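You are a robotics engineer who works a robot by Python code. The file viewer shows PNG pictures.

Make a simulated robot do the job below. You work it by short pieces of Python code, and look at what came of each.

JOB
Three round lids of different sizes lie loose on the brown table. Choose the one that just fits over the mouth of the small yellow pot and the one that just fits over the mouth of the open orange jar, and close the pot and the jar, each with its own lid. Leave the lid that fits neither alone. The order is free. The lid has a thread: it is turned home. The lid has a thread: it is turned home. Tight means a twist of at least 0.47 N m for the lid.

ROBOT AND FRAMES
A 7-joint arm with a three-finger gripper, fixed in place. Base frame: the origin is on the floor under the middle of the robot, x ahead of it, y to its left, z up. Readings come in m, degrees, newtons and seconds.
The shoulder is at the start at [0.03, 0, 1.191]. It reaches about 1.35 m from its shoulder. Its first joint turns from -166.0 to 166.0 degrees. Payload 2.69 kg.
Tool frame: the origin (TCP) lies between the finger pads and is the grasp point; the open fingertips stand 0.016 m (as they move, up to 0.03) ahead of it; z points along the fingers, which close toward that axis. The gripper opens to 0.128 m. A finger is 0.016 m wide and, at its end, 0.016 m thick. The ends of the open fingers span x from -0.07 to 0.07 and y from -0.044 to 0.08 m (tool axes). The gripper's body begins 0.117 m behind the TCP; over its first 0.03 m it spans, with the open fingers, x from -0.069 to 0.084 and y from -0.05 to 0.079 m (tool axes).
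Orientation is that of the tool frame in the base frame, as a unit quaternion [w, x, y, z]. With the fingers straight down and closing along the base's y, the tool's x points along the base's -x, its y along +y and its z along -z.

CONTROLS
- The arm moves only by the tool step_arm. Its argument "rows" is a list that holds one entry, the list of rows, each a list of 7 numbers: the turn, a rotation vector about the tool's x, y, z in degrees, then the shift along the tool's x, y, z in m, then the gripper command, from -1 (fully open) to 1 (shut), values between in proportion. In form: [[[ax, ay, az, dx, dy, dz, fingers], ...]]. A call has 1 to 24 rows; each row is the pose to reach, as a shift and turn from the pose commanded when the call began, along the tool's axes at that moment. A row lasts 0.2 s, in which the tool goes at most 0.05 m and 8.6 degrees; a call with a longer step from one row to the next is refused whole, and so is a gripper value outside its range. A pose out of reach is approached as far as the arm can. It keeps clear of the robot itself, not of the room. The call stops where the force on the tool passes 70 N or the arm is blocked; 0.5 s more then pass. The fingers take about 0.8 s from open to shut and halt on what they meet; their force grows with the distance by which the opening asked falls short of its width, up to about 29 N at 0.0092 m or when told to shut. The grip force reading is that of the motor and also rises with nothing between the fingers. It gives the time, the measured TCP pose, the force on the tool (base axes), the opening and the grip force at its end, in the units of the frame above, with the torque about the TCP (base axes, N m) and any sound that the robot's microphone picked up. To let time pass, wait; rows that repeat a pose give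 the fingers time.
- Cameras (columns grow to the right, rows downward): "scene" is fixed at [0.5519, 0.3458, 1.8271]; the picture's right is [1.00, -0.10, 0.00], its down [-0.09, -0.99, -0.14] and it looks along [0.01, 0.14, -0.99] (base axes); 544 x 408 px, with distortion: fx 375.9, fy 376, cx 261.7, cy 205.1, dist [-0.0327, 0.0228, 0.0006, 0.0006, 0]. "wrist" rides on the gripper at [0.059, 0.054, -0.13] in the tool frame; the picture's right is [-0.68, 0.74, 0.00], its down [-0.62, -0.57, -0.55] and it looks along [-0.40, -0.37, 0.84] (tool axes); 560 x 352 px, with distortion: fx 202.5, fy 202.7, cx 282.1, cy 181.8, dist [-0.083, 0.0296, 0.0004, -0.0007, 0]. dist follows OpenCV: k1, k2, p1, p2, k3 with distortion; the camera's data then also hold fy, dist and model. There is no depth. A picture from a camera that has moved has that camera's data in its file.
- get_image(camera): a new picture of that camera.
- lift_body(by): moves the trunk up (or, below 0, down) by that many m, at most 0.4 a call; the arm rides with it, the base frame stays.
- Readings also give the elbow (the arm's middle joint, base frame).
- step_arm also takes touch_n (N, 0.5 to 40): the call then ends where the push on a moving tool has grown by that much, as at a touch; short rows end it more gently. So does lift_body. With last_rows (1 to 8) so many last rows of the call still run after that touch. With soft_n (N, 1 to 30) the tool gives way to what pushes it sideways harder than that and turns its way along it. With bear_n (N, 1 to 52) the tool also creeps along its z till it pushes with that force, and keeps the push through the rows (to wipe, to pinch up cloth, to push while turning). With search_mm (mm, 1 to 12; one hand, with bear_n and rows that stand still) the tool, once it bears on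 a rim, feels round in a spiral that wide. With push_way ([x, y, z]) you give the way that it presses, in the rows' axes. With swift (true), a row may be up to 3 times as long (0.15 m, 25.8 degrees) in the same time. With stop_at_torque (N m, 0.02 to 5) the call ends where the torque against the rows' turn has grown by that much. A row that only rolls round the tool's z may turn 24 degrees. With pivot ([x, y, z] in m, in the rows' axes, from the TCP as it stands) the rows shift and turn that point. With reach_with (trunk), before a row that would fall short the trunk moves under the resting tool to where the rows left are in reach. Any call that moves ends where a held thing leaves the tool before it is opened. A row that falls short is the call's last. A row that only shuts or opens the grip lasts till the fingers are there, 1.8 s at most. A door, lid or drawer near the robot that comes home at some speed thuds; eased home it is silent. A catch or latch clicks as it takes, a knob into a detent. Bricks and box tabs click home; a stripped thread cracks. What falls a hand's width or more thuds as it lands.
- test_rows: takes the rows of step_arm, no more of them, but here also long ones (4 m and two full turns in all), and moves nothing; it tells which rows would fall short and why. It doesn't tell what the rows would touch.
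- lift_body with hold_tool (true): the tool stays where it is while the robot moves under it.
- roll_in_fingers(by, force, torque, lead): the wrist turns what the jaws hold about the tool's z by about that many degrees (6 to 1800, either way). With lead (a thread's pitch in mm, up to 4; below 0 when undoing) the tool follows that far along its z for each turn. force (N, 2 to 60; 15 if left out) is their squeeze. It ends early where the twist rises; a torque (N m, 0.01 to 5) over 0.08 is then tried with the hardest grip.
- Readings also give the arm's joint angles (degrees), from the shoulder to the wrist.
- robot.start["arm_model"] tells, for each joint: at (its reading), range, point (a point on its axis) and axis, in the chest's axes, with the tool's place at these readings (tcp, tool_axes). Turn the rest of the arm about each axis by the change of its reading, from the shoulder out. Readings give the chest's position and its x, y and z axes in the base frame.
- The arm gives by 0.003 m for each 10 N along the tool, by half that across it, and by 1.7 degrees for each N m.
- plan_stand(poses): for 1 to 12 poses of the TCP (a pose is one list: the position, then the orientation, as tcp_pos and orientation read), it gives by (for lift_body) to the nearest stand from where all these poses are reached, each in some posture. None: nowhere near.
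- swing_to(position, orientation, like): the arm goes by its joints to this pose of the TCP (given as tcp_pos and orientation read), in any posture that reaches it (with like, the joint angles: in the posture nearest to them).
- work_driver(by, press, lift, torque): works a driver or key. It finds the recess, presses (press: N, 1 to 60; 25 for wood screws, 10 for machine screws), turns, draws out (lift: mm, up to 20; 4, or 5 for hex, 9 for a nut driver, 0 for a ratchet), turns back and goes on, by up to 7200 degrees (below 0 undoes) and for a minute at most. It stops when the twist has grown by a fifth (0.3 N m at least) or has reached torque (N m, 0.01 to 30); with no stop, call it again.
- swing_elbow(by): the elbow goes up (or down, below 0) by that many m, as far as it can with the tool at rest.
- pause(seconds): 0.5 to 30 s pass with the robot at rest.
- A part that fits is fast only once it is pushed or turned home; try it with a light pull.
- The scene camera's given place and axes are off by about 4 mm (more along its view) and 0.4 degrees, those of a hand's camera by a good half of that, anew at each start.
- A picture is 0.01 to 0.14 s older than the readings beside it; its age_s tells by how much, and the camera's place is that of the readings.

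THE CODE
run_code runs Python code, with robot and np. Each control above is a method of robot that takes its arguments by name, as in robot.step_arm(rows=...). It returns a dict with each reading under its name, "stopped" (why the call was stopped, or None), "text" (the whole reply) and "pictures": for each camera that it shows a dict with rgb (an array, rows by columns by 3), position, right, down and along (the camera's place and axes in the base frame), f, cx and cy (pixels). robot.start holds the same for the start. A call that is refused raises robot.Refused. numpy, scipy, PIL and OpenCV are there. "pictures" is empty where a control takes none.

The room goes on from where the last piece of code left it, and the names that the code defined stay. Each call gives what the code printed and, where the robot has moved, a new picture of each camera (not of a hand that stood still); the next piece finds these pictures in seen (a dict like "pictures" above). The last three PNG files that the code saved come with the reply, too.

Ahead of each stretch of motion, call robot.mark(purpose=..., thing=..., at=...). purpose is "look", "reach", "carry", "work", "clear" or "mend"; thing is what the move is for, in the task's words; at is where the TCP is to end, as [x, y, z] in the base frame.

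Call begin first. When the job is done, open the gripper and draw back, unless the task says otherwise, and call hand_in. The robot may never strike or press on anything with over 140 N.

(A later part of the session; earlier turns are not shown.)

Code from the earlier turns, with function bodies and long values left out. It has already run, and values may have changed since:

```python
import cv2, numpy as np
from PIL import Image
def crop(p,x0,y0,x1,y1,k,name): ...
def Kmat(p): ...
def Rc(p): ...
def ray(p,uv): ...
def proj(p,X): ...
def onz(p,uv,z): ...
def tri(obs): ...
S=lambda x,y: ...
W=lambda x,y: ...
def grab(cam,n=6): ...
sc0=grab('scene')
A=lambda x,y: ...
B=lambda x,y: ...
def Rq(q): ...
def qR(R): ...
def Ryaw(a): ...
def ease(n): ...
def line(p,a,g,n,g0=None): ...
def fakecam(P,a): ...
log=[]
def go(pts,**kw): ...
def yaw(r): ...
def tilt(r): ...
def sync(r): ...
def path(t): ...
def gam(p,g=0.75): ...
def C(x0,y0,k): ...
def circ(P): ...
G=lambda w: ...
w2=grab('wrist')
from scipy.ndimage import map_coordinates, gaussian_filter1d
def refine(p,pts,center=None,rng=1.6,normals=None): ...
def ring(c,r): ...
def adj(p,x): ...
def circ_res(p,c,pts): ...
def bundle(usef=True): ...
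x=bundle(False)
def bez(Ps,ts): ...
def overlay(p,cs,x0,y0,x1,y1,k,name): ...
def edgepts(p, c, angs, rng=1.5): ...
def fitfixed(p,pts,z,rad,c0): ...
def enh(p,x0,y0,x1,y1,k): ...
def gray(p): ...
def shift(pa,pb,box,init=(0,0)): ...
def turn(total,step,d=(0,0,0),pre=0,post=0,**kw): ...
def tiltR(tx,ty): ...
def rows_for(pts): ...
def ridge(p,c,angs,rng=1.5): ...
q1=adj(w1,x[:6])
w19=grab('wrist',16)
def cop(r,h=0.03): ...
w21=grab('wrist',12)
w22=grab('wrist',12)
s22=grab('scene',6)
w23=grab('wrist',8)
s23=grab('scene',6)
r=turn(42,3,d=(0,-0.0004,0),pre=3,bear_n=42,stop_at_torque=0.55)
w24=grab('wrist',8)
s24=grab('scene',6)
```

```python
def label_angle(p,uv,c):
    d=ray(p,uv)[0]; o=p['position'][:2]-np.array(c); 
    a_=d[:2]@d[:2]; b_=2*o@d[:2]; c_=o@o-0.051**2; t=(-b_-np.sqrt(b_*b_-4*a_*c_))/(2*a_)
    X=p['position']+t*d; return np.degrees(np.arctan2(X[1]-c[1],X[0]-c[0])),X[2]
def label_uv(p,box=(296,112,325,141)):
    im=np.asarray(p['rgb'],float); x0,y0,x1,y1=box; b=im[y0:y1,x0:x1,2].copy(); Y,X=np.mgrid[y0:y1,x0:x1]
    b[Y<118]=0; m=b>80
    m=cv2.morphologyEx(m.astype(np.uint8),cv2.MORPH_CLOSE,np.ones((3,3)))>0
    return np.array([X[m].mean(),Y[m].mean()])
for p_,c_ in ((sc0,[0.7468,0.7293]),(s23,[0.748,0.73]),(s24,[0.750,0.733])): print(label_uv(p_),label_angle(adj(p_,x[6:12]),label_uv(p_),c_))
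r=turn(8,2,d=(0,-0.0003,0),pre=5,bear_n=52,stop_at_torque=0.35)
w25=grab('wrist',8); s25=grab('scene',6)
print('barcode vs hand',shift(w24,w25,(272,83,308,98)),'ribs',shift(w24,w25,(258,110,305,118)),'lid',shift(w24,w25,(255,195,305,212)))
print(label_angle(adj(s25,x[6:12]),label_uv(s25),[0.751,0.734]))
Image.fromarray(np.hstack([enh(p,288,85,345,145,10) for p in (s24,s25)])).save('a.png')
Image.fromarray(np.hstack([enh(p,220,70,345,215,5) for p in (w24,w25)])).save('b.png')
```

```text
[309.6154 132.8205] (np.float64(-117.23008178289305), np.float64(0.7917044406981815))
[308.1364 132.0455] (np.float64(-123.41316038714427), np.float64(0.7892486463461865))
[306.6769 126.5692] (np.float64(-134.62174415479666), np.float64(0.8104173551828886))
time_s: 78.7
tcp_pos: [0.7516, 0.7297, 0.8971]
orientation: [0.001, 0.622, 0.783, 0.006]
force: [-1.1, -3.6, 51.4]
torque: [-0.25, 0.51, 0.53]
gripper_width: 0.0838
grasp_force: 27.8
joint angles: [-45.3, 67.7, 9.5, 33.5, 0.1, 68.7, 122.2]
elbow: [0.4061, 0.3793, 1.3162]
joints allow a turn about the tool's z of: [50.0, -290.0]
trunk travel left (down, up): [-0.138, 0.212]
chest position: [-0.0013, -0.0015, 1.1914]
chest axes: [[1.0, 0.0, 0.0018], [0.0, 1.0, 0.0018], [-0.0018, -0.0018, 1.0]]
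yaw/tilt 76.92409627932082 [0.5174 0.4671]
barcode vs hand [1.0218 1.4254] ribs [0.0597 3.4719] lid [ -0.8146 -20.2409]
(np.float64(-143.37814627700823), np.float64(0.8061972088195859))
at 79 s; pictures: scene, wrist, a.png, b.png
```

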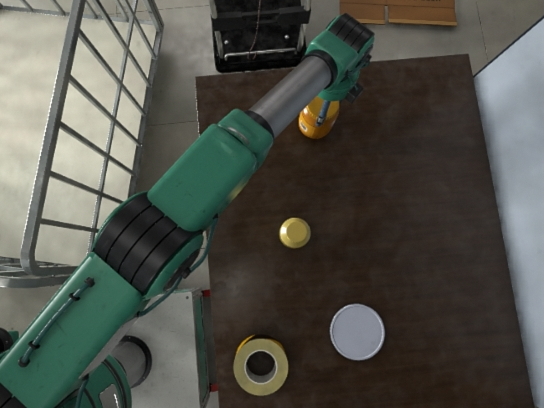

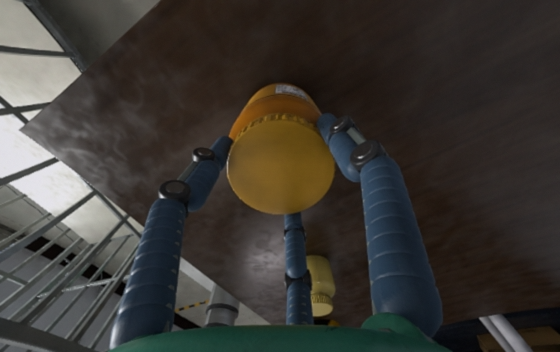

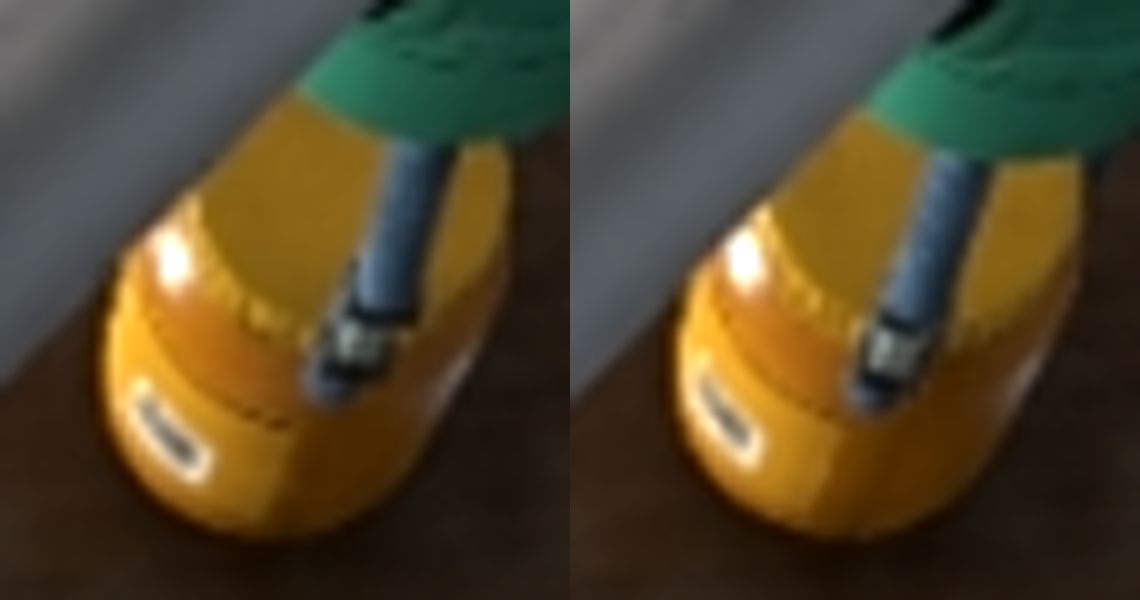

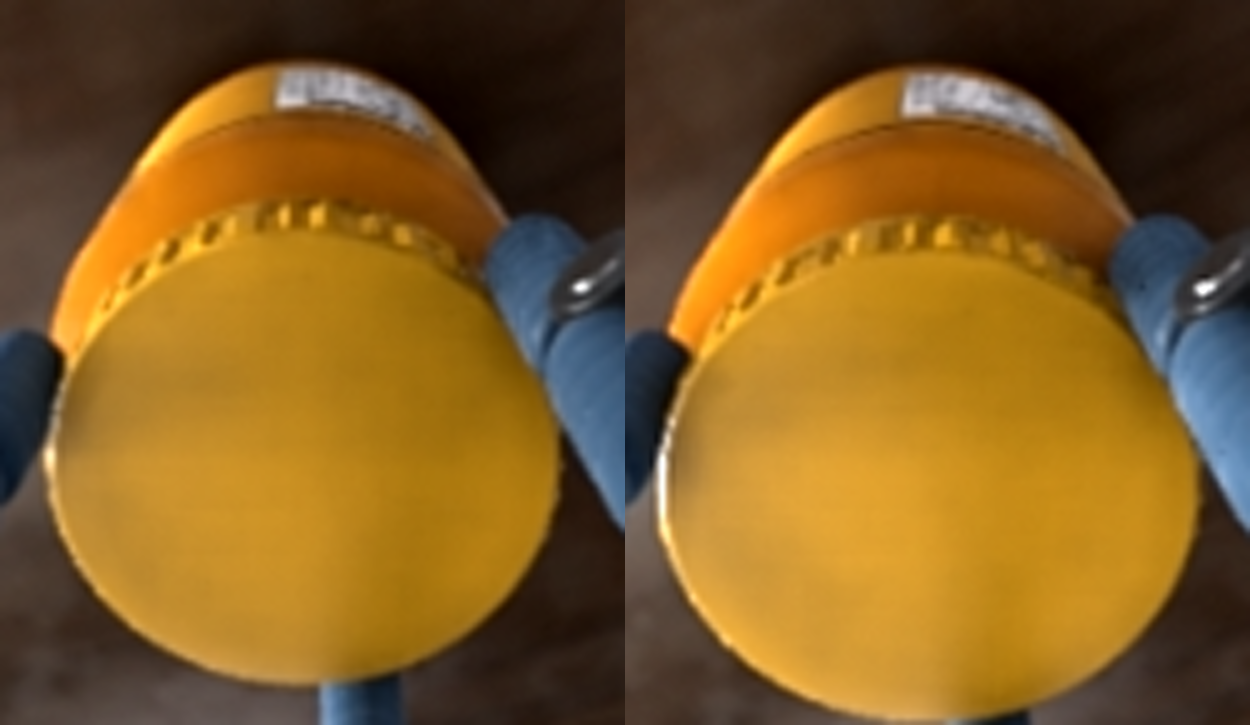

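```python
w25=grab('wrist',16); r25=log[-1]; r24=log[-2]; r23=log[-3]
def sample(p,X):
    u=proj(p,X.reshape(-1,3)); im=np.asarray(p['rgb'],float)
    return np.stack([map_coordinates(im[...,c],[u[:,1],u[:,0]],order=3) for c in range(3)],-1).reshape(X.shape)
strips=[]
for w,rr in ((w23,r23),(w24,r24),(w25,r25)):
    q=adj(w,x[:6]); c=np.array(rr['tcp_pos'][:2]); z=0.8955
    for it in range(4):
        e=edgepts(q,list(c)+[z,0.0411],np.r_[np.arange(120,270,6),np.arange(-40,41,8)],rng=2 if it==0 else 1)
        _,d,_=circ(onz(q,e,z)); z=q['position'][2]-(q['position'][2]-z)*0.0822/d; c,d,sd=circ(onz(q,e,z))
    print(c,z,sd,rr['tcp_pos'])
    d=q['position'][:2]-c; th=np.arctan2(d[1],d[0])+np.radians(np.linspace(40,-40,1200))
    for rad,zs in ((0.051,np.linspace(0.76,0.85,150)),(0.042,np.linspace(z-0.016,z+0.001,100))):
        T,Z=np.meshgrid(th,zs); strips.append(sample(q,np.stack([c[0]+rad*np.cos(T),c[1]+rad*np.sin(T),Z],-1)))
Image.fromarray(np.clip(np.vstack(strips)*1.3,0,255).astype(np.uint8)).save('a.png')
# jar profile overlay in the first close view
overlay(q1,[[0.7467,0.7292,0.870,0.05],[0.7467,0.7292,0.875,0.0415],[0.7467,0.7292,0.855,0.051]],190,180,290,295,10,'b.png')
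crop(gam(w2),30,260,150,352,9,'c.png')
```

```text
[0.75   0.7286] 0.8946070160921431 0.0002100642640707976 [0.7492, 0.7293, 0.9093]
[0.7512 0.73  ] 0.8956918967869549 0.000261790660666324 [0.7505, 0.7291, 0.9069]
[0.7527 0.7307] 0.895005065461529 0.00024934420458348473 [0.7516, 0.7297, 0.8971]
at 79 s; pictures: a.png, b.png, c.png
```

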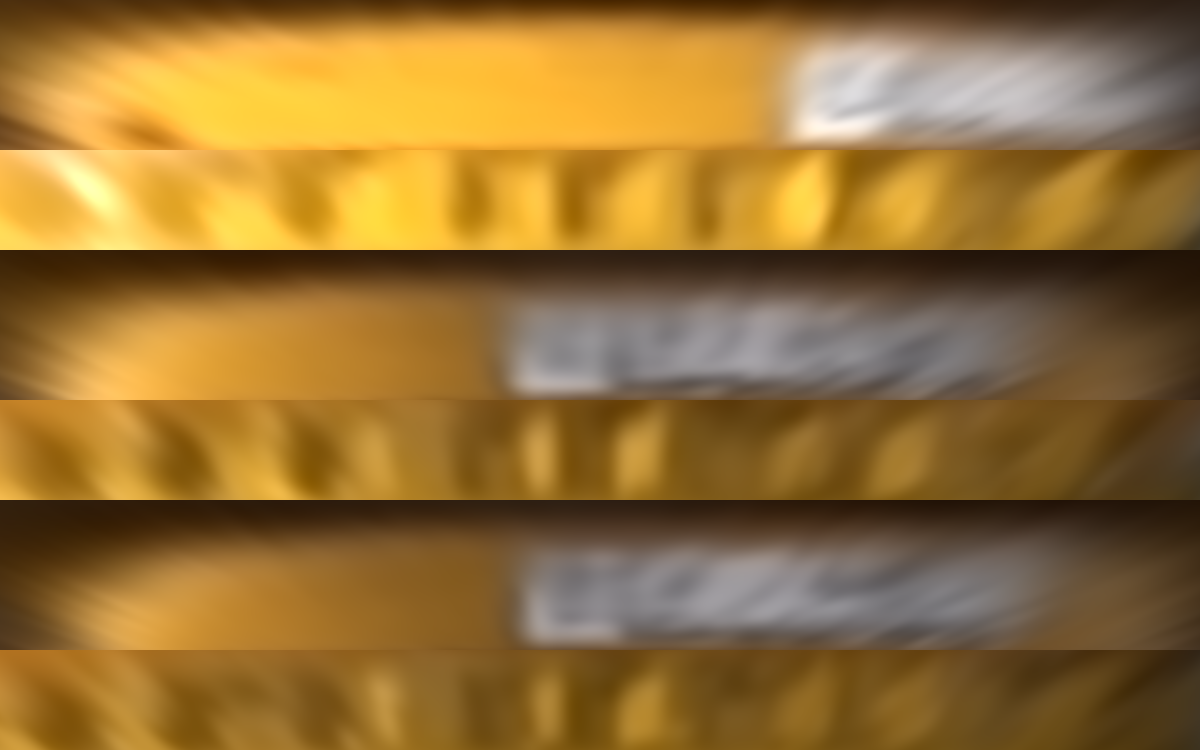

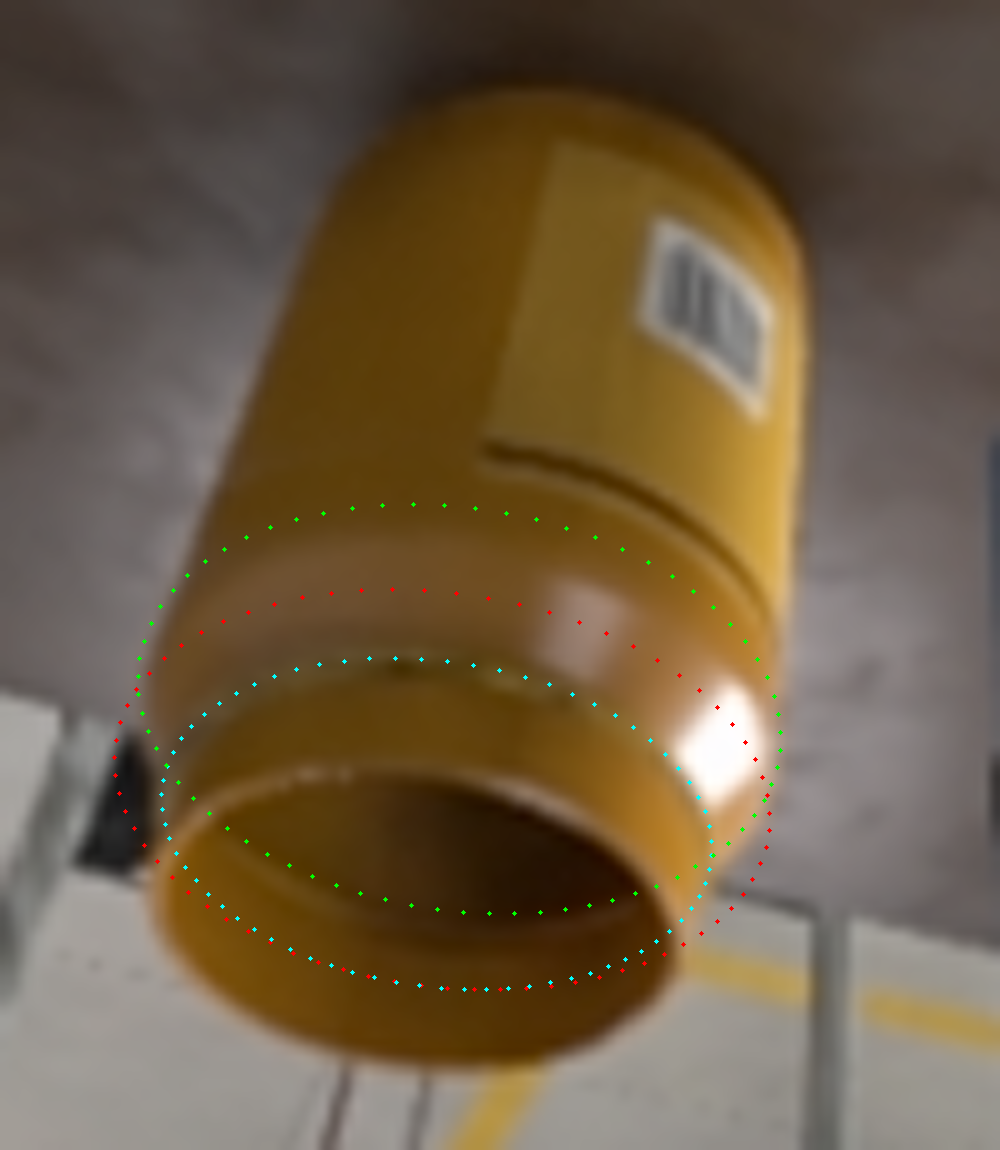

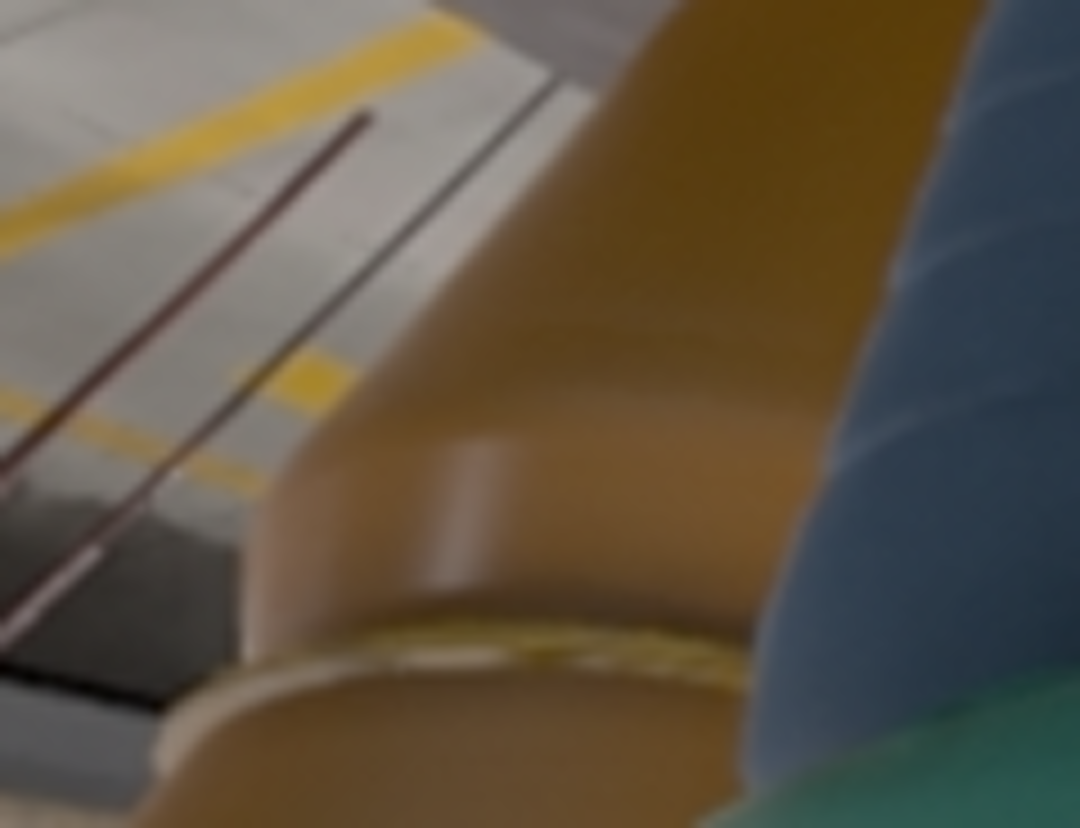

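```python
robot.mark(purpose='mend',thing='orange jar that turned along, and the slipped grip on its lid',at=[0.7516,0.7297,0.897])
def mv(ds,g=1,az=None,**kw):
    R=Ryaw(yaw(log[-1])); az=az if az is not None else [0]*len(ds); g=g if isinstance(g,list) else [g]*len(ds)
    rows=[[0,0,float(a_)]+[float(v) for v in R.inv().apply(d)]+[float(g_)] for d,a_,g_ in zip(ds,az,g)]
    r=robot.step_arm(rows=[rows],**kw); log.append(r); print(r['text']); print('yaw/tilt',yaw(r),tilt(r)); return r
r=mv([np.array([0.0018,0.0018,0.027])*t for t in ease(5)],az=list(-0.9*ease(5)))
r=mv([[0,0,0]]*8,az=[0,0,0,-6,-14,-23,-32,-39],bear_n=2)
w26=grab('wrist',12); s26=grab('scene',6); r26=r
print('barcode vs hand',shift(w25,w26,(272,83,308,98)))
Image.fromarray(np.hstack([enh(p,288,85,345,145,10) for p in (sc0,s26)])).save('a.png')
Image.fromarray(np.hstack([enh(p,220,70,345,220,5) for p in (w25,w26)])).save('b.png')
```

```text
time_s: 79.9
tcp_pos: [0.7516, 0.7295, 0.8974]
orientation: [-0.001, 0.625, 0.781, 0.006]
force: [1.6, 1.9, 10.2]
torque: [0.14, 0.11, -0.04]
gripper_width: 0.0835
grasp_force: 26.8
joint angles: [-45.3, 66.8, 10.0, 34.3, 0.1, 68.2, 122.6]
elbow: [0.4046, 0.3778, 1.3159]
joints allow a turn about the tool's z of: [50.0, -290.0]
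trunk travel left (down, up): [-0.138, 0.212]
chest position: [-0.0003, -0.0008, 1.1908]
chest axes: [[1.0, 0.0, 0.0003], [0.0, 1.0, 0.0001], [-0.0003, -0.0001, 1.0]]
yaw/tilt 77.33540139286579 [0.34   0.6082]
time_s: 81.9
tcp_pos: [0.7497, 0.7282, 0.8978]
orientation: [0.0, 0.329, 0.944, 0.004]
force: [1.1, 0.2, 0.9]
torque: [0.08, 0.06, -0.02]
gripper_width: 0.0835
grasp_force: 27.3
joint angles: [-45.3, 66.7, 9.9, 34.6, 0.3, 68.4, 83.5]
elbow: [0.4038, 0.3786, 1.3177]
joints allow a turn about the tool's z of: [90.0, -250.0]
trunk travel left (down, up): [-0.138, 0.212]
chest position: [0.0001, -0.0006, 1.1909]
chest axes: [[1.0, 0.0, -0.0001], [0.0, 1.0, -0.0001], [0.0001, 0.0001, 1.0]]
yaw/tilt 38.42805359041833 [0.1509 0.433 ]
barcode vs hand [-0.6132 -0.1975]
at 82 s; pictures: scene, wrist, a.png, b.png
```

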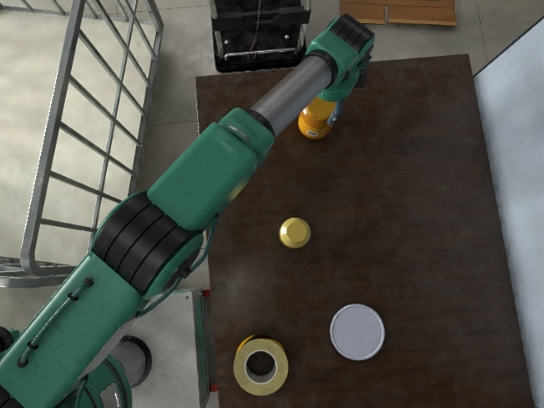

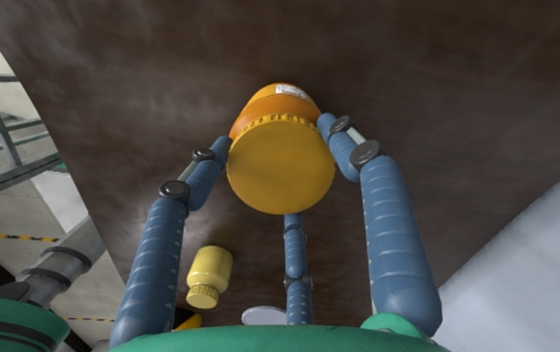

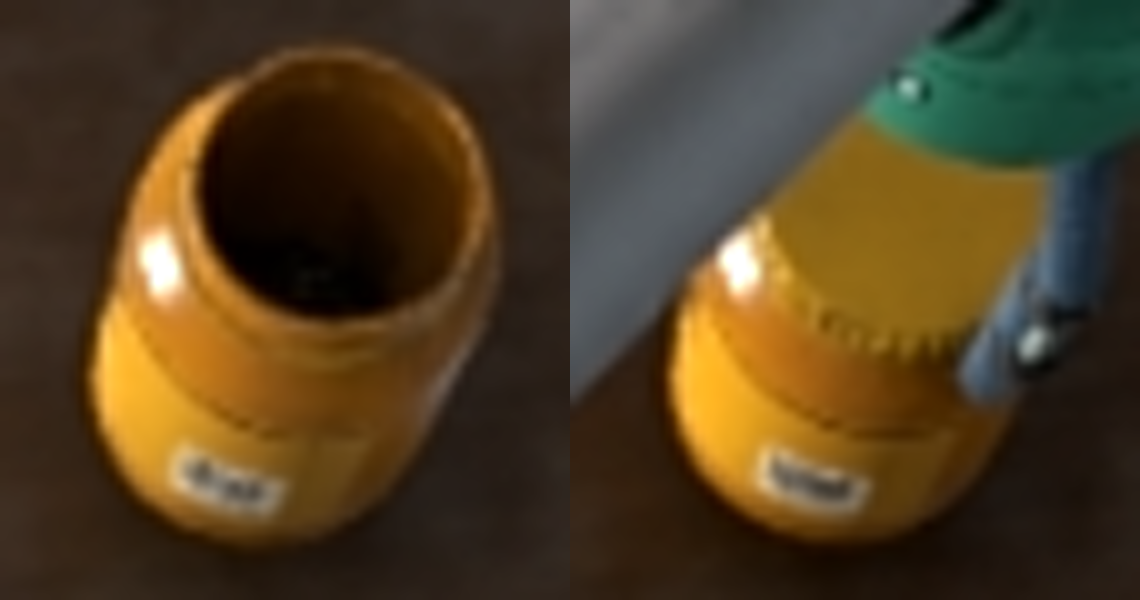

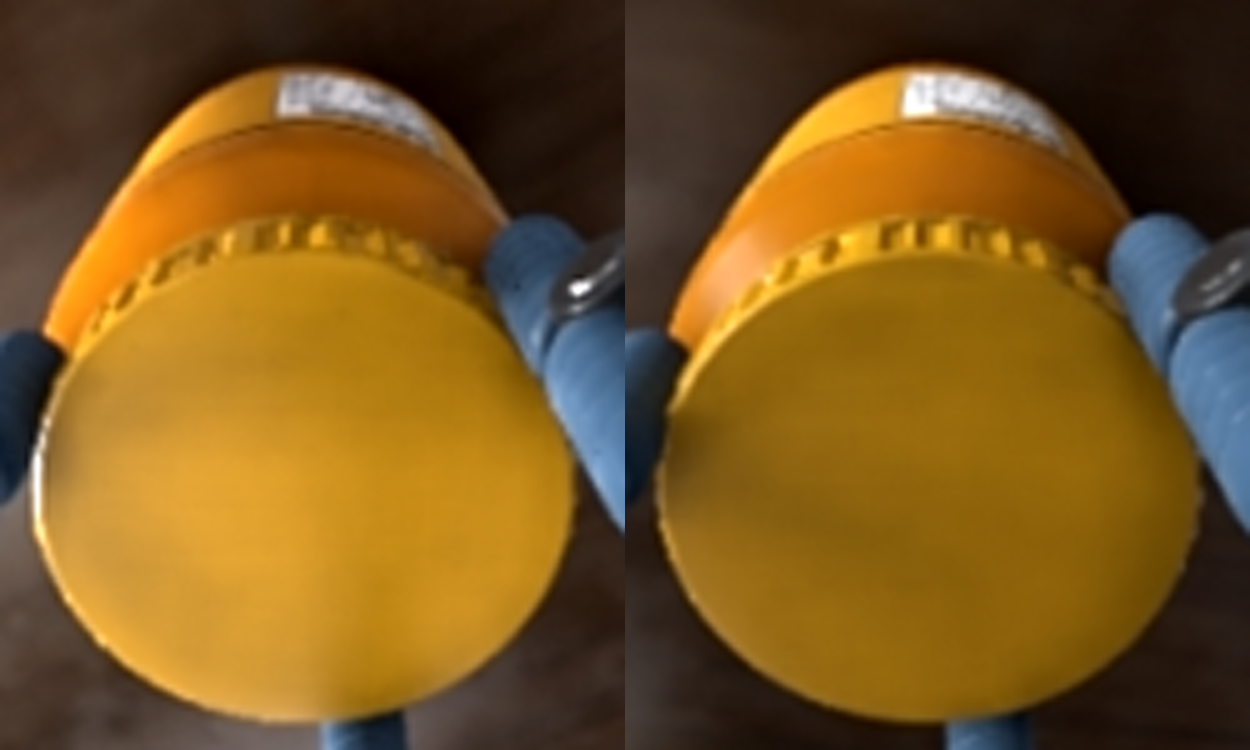

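```python
robot.mark(purpose='reach',thing='top of the orange lid',at=[0.750,0.7285,0.925])
r=mv([[0,0,0],[0,0,0.010],[0,0,0.024],[0,0,0.034],[0,0,0.034]],g=[G(0.094)]*4+[G(0.048)])
w27=grab('wrist',8)
r=mv([[0,0,-0.002*(i+1)] for i in range(7)],g=G(0.048),touch_n=5)
w28=grab('wrist',12); s28=grab('scene',6); r28=r
Image.fromarray(np.hstack([enh(p,220,70,345,220,5) for p in (w27,w28)])).save('b.png')
```

```text
time_s: 84.2
tcp_pos: [0.7509, 0.7294, 0.929]
orientation: [0.0, 0.327, 0.945, 0.001]
force: [-0.2, 0.0, -0.2]
torque: [0.01, 0.03, -0.01]
gripper_width: 0.0478
grasp_force: 0.0
joint angles: [-45.3, 65.6, 9.0, 34.5, 0.1, 70.8, 83.3]
elbow: [0.4027, 0.3764, 1.3368]
joints allow a turn about the tool's z of: [90.0, -250.0]
trunk travel left (down, up): [-0.138, 0.212]
chest position: [0.0002, -0.0003, 1.1909]
chest axes: [[1.0, 0.0, -0.0002], [0.0, 1.0, -0.0003], [0.0002, 0.0003, 1.0]]
yaw/tilt 38.17445359665452 [0.0375 0.1083]
time_s: 85.7
tcp_pos: [0.7499, 0.7292, 0.927]
orientation: [0.0, 0.327, 0.945, 0.001]
force: [-0.9, -0.5, 1.5]
torque: [-0.03, -0.02, 0.0]
gripper_width: 0.0478
grasp_force: 0.1
joint angles: [-45.3, 65.9, 9.0, 34.4, 0.1, 70.7, 83.3]
elbow: [0.404, 0.3785, 1.3306]
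joints allow a turn about the tool's z of: [90.0, -250.0]
trunk travel left (down, up): [-0.138, 0.212]
chest position: [0.0001, -0.0005, 1.1909]
chest axes: [[1.0, 0.0, -0.0001], [0.0, 1.0, -0.0001], [0.0001, 0.0001, 1.0]]
stopped in row 5: the force on the tool changed by as much as was asked; the commanded pose now lies on the row's line, as far along as the tool got
yaw/tilt 38.17445359665452 [0.0375 0.1083]
at 86 s; pictures: scene, wrist, b.png
```

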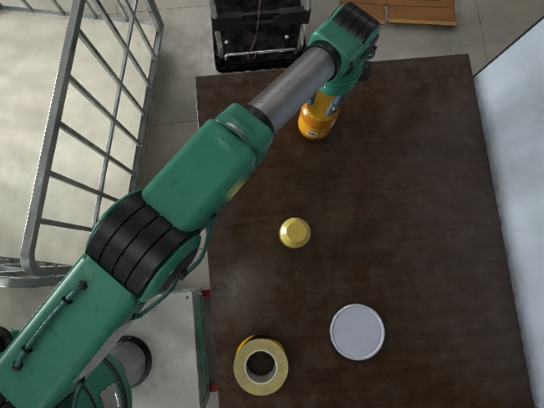

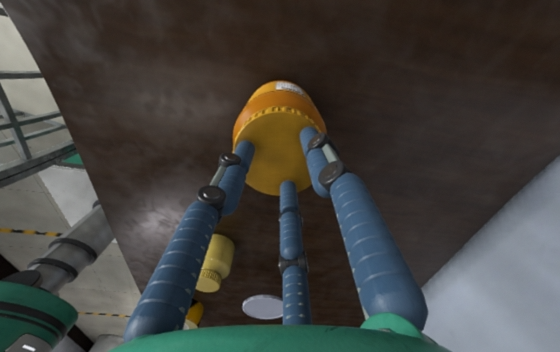

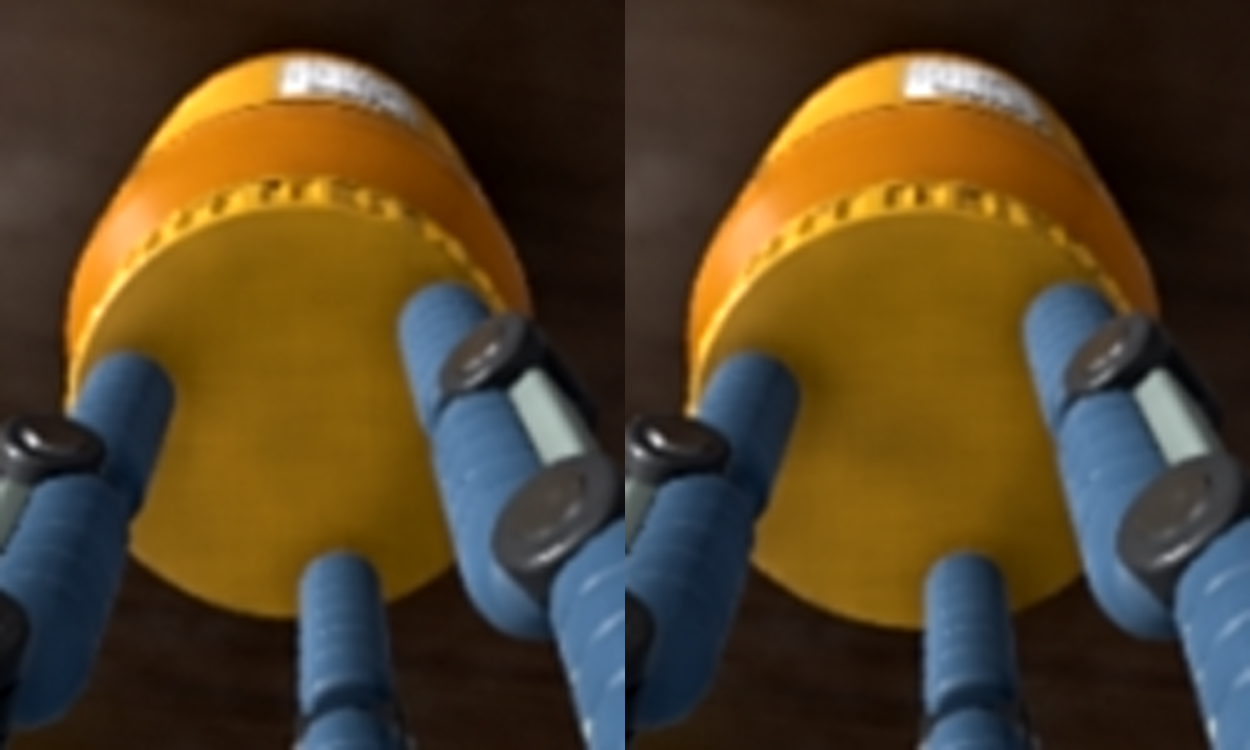

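```python
robot.mark(purpose='work',thing='tighten the orange lid on the jar',at=[0.750,0.729,0.925])
r=mv([np.array([-0.0005,-0.0008,-0.036])*t for t in ease(8)],g=G(0.048))
pressed=0.036
if r['stopped'] is None and 35<r['force'][2]<65:
    more=float(np.clip((60-r['force'][2])*0.036/(r['force'][2]-1.5),-0.003,0.012)); pressed+=more; print('more',more)
    r=mv([[0,0,-more/2]]+[[0,0,-more]]*5,az=[0,0,1.5,3,4.5,6],g=G(0.048),stop_at_torque=0.8)
w29=grab('wrist',12); s29=grab('scene',6); r29=r
print('barcode vs hand',shift(w28,w29,(272,80,308,95)),'ribs',shift(w28,w29,(260,104,305,113)))
Image.fromarray(np.hstack([enh(p,288,85,345,145,10) for p in (s28,s29)])).save('a.png')
Image.fromarray(np.hstack([enh(p,220,70,345,220,5) for p in (w28,w29)])).save('b.png')
```

```text
time_s: 87.5
tcp_pos: [0.7515, 0.7286, 0.9256]
orientation: [0.0, 0.325, 0.946, 0.002]
force: [-6.2, -4.5, 55.9]
torque: [-0.54, 0.49, -0.01]
gripper_width: 0.0481
grasp_force: 1.7
joint angles: [-45.3, 67.0, 8.4, 33.4, 0.1, 71.1, 83.3]
elbow: [0.4041, 0.379, 1.3229]
joints allow a turn about the tool's z of: [90.0, -250.0]
trunk travel left (down, up): [-0.138, 0.212]
chest position: [-0.0016, -0.0022, 1.1901]
chest axes: [[1.0, 0.0, 0.0021], [0.0, 1.0, 0.002], [-0.0021, -0.002, 1.0]]
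yaw/tilt 37.92036139493268 [0.0744 0.2167]
more 0.002713235294117648
time_s: 89.7
tcp_pos: [0.7503, 0.7301, 0.9257]
orientation: [0.002, 0.365, 0.931, 0.003]
force: [-3.7, -1.8, 59.8]
torque: [-0.57, 0.6, 0.56]
gripper_width: 0.0486
grasp_force: 2.4
joint angles: [-45.3, 66.9, 8.5, 33.5, 0.0, 70.8, 88.1]
elbow: [0.4041, 0.379, 1.3229]
joints allow a turn about the tool's z of: [80.0, -260.0]
trunk travel left (down, up): [-0.138, 0.212]
chest position: [-0.0016, -0.0022, 1.1899]
chest axes: [[1.0, 0.0, 0.0021], [0.0, 1.0, 0.002], [-0.0021, -0.002, 1.0]]
yaw/tilt 42.815789536797176 [0.3388 0.2364]
barcode vs hand [-0.555   0.2385] ribs [-0.0307  0.2864]
at 90 s; pictures: scene, wrist, a.png, b.png
```

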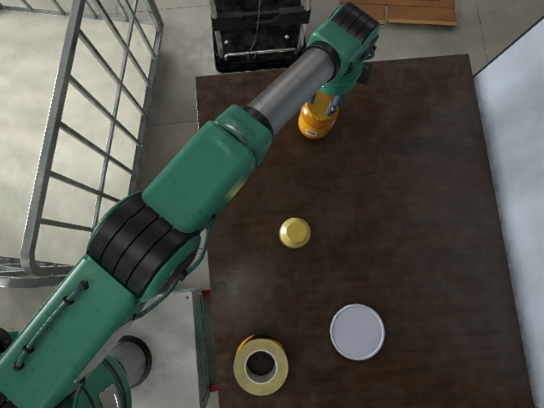

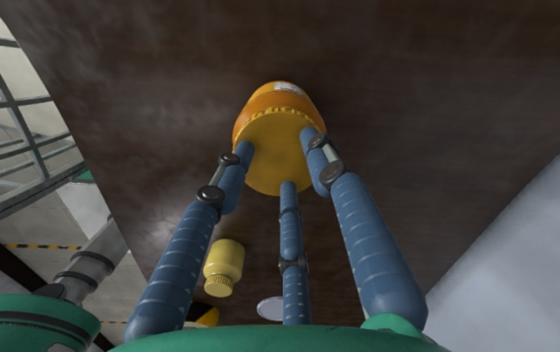

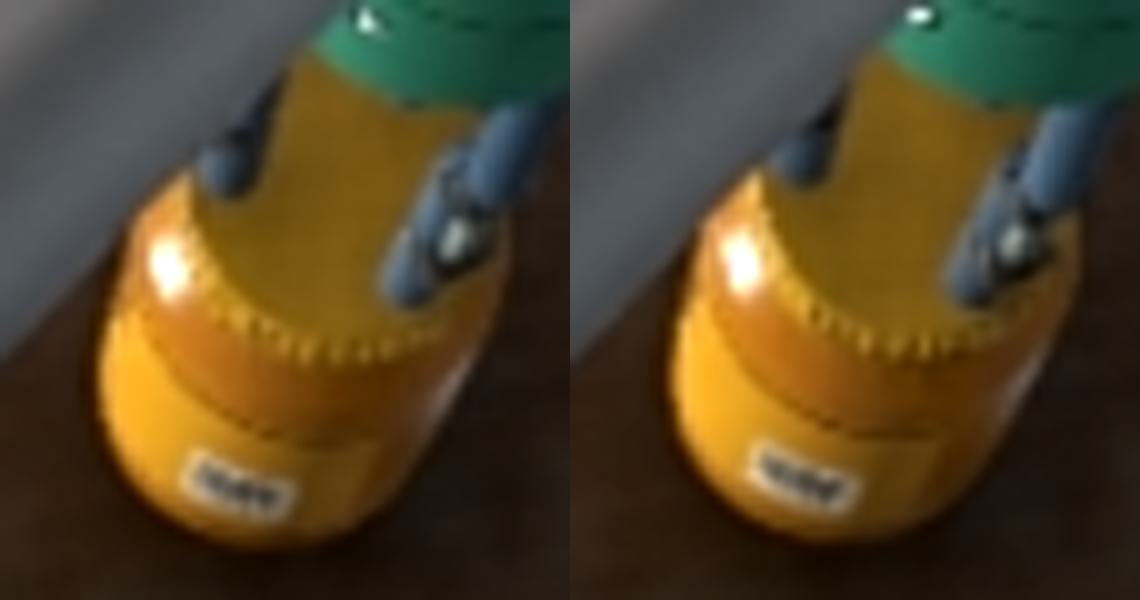

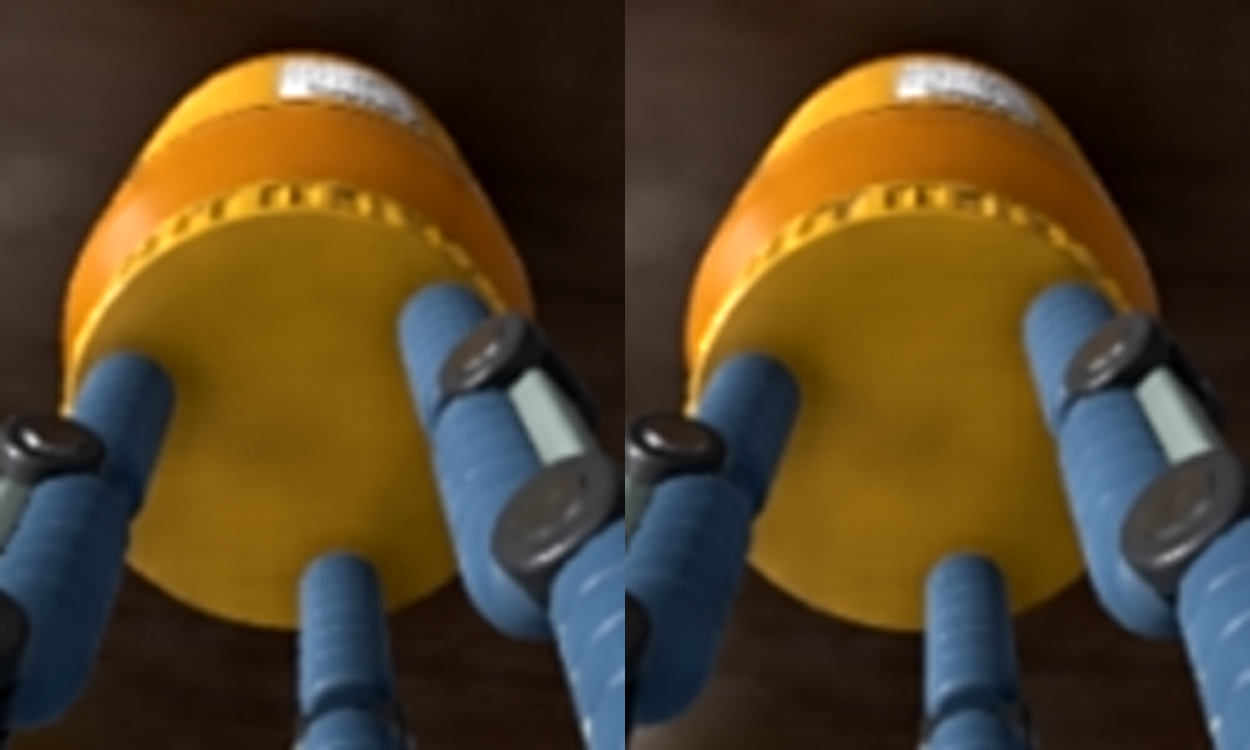

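```python
robot.mark(purpose='clear',thing='orange lid on the jar',at=[0.62,0.69,1.05])
ds=[[0.0002,0.0003,0.008],[0.0004,0.0006,0.019],[0.0005,0.0008,0.031],[0.0005,0.0008,0.044],[0,0,0.062]]
ds+=list(bez([[0,0,0.062],[0,0,0.13],[-0.13,-0.04,0.163]],[0.14,0.32,0.52,0.72,0.89,1]))
r=mv(ds,g=[G(0.048)]*5+[-1]*6,az=[-0.3,-0.6,-0.9]+[-1]*8)
w30=grab('wrist',8); s30=grab('scene',8)
Image.fromarray(np.hstack([enh(p,220,70,420,408,3) for p in (sc0,s30)])).save('a.png')
crop(gam(w30),0,0,560,352,3,'b.png')
print('grey lid',shift(sc0,s30,(325,298,390,365)),'tape',shift(sc0,s30,(230,335,292,400)))
```

```text
time_s: 92.4
tcp_pos: [0.618, 0.69, 1.0499]
orientation: [0.001, 0.366, 0.93, 0.002]
force: [0.1, -0.5, -0.1]
torque: [-0.01, 0.02, 0.01]
gripper_width: 0.128
grasp_force: 0.0
joint angles: [-49.6, 38.9, 18.3, 59.3, -0.1, 63.2, 92.6]
elbow: [0.308, 0.3291, 1.5134]
joints allow a turn about the tool's z of: [80.0, -260.0]
trunk travel left (down, up): [-0.138, 0.212]
chest position: [-0.0011, -0.0005, 1.1897]
chest axes: [[1.0, 0.0, -0.0002], [0.0, 1.0, -0.0002], [0.0002, 0.0002, 1.0]]
yaw/tilt 42.964127274122866 [0.1907 0.1714]
grey lid [0.0005 0.0015] tape [-0.0041  0.0066]
at 92 s; pictures: scene, wrist, a.png, b.png
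```

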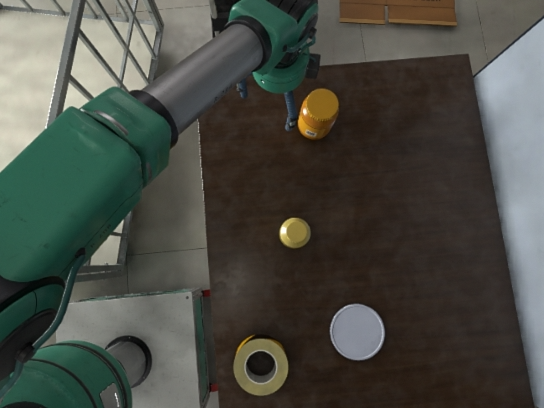

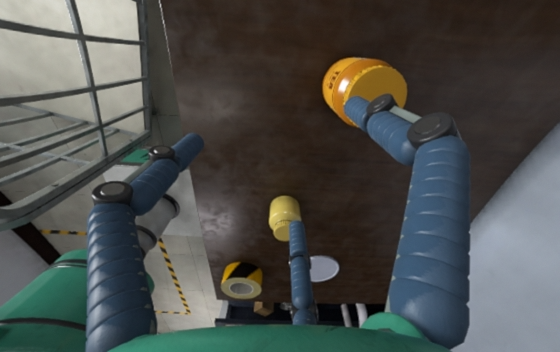

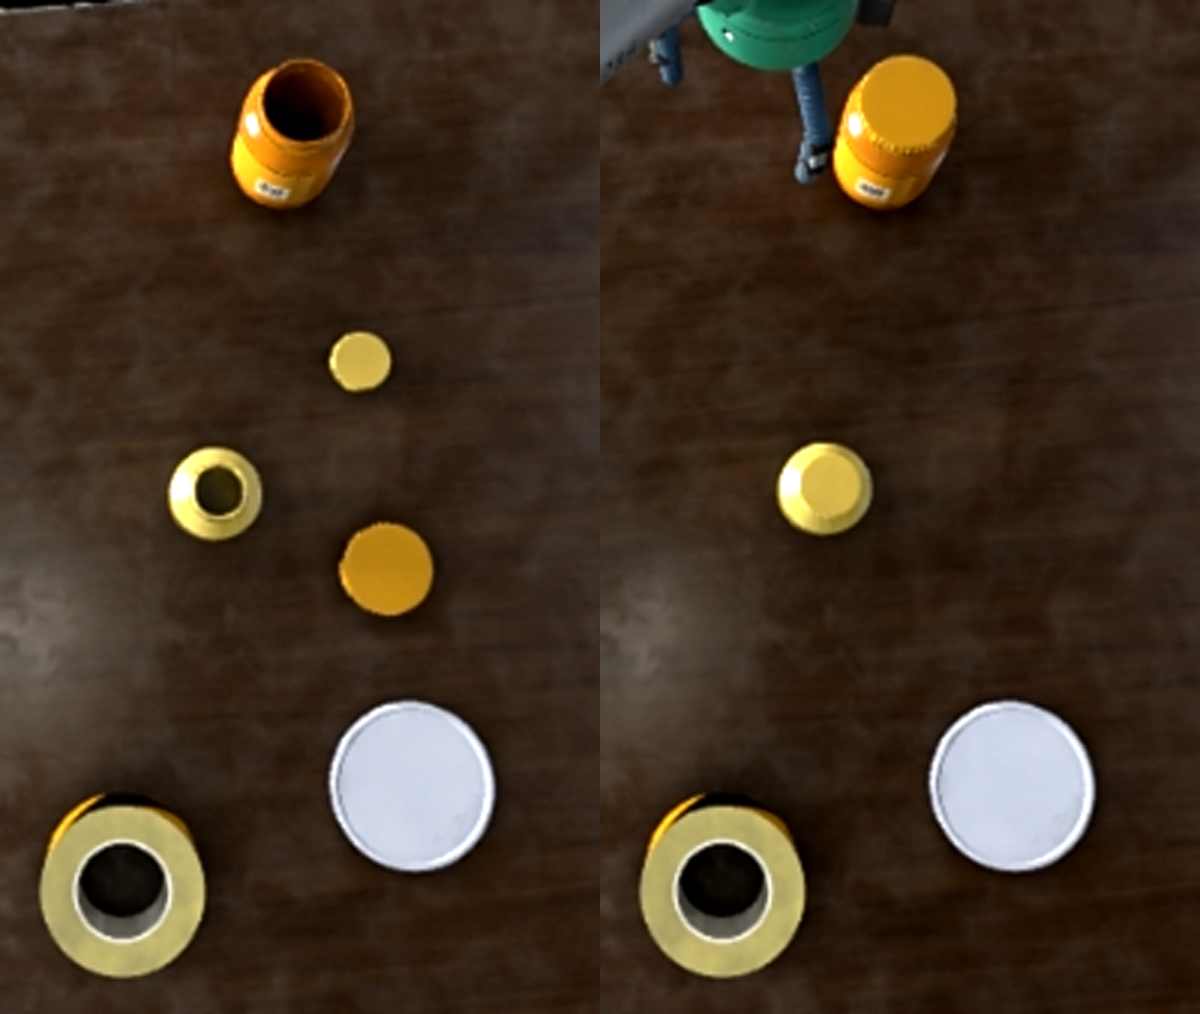

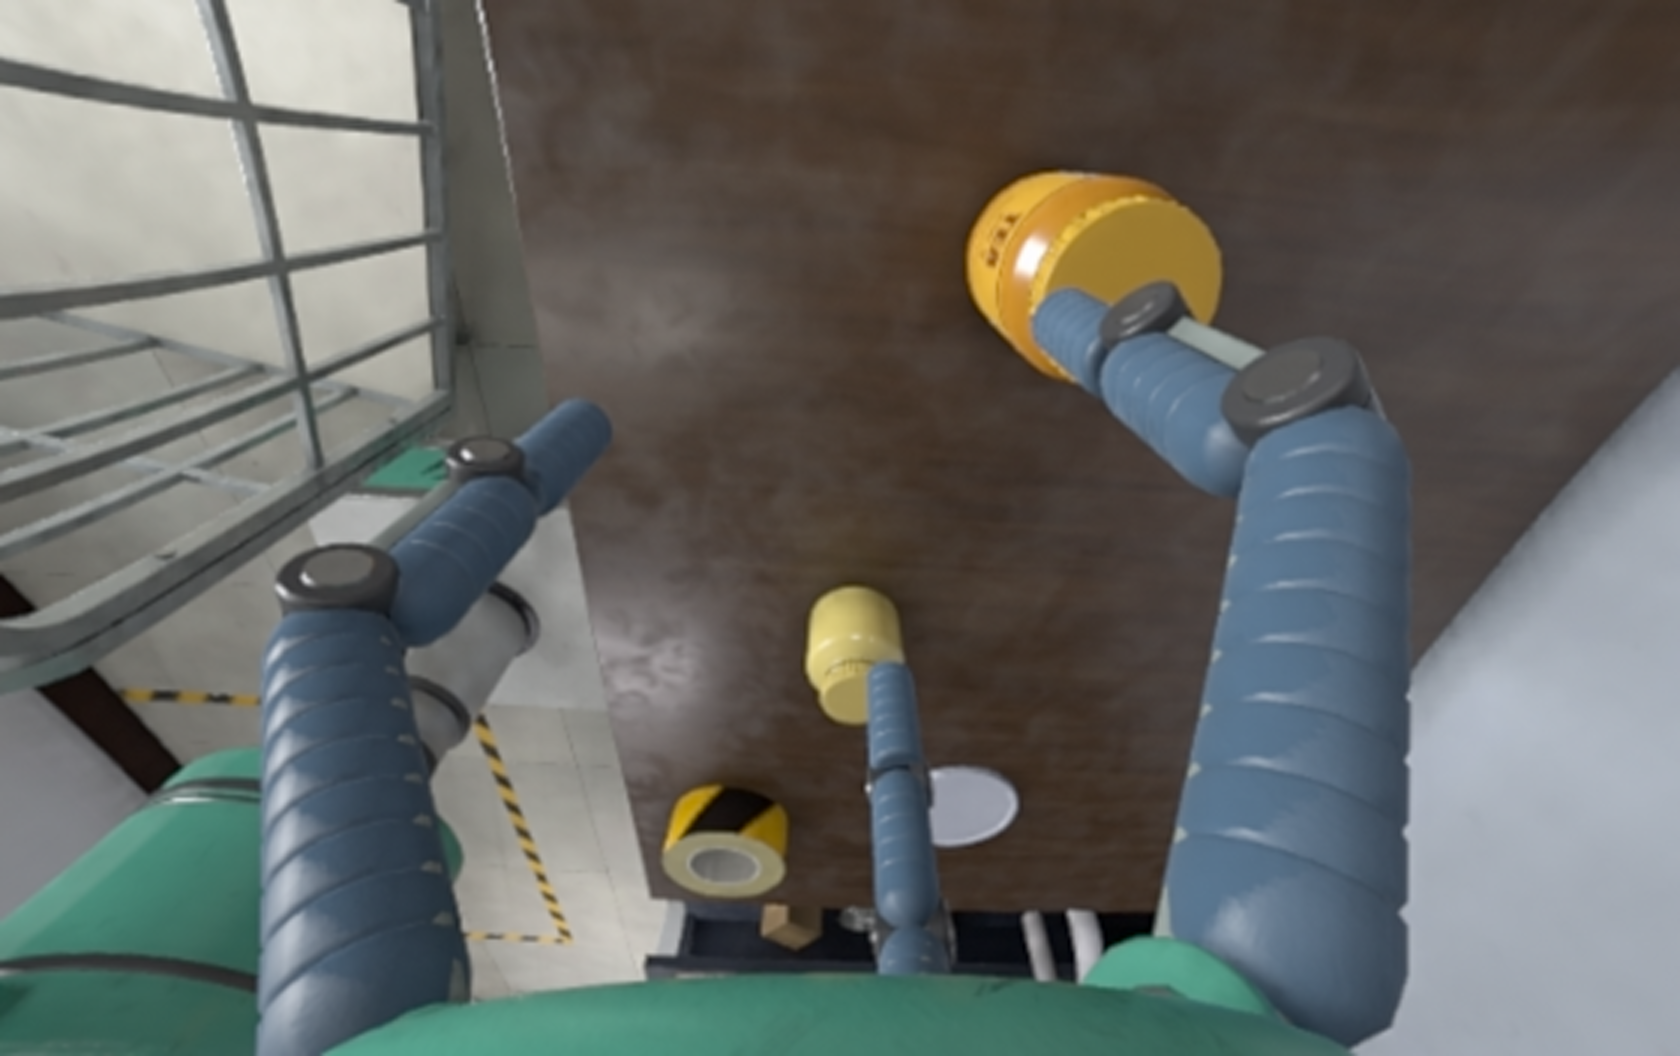

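Request:
hand_in()

```text
Handed in.
```

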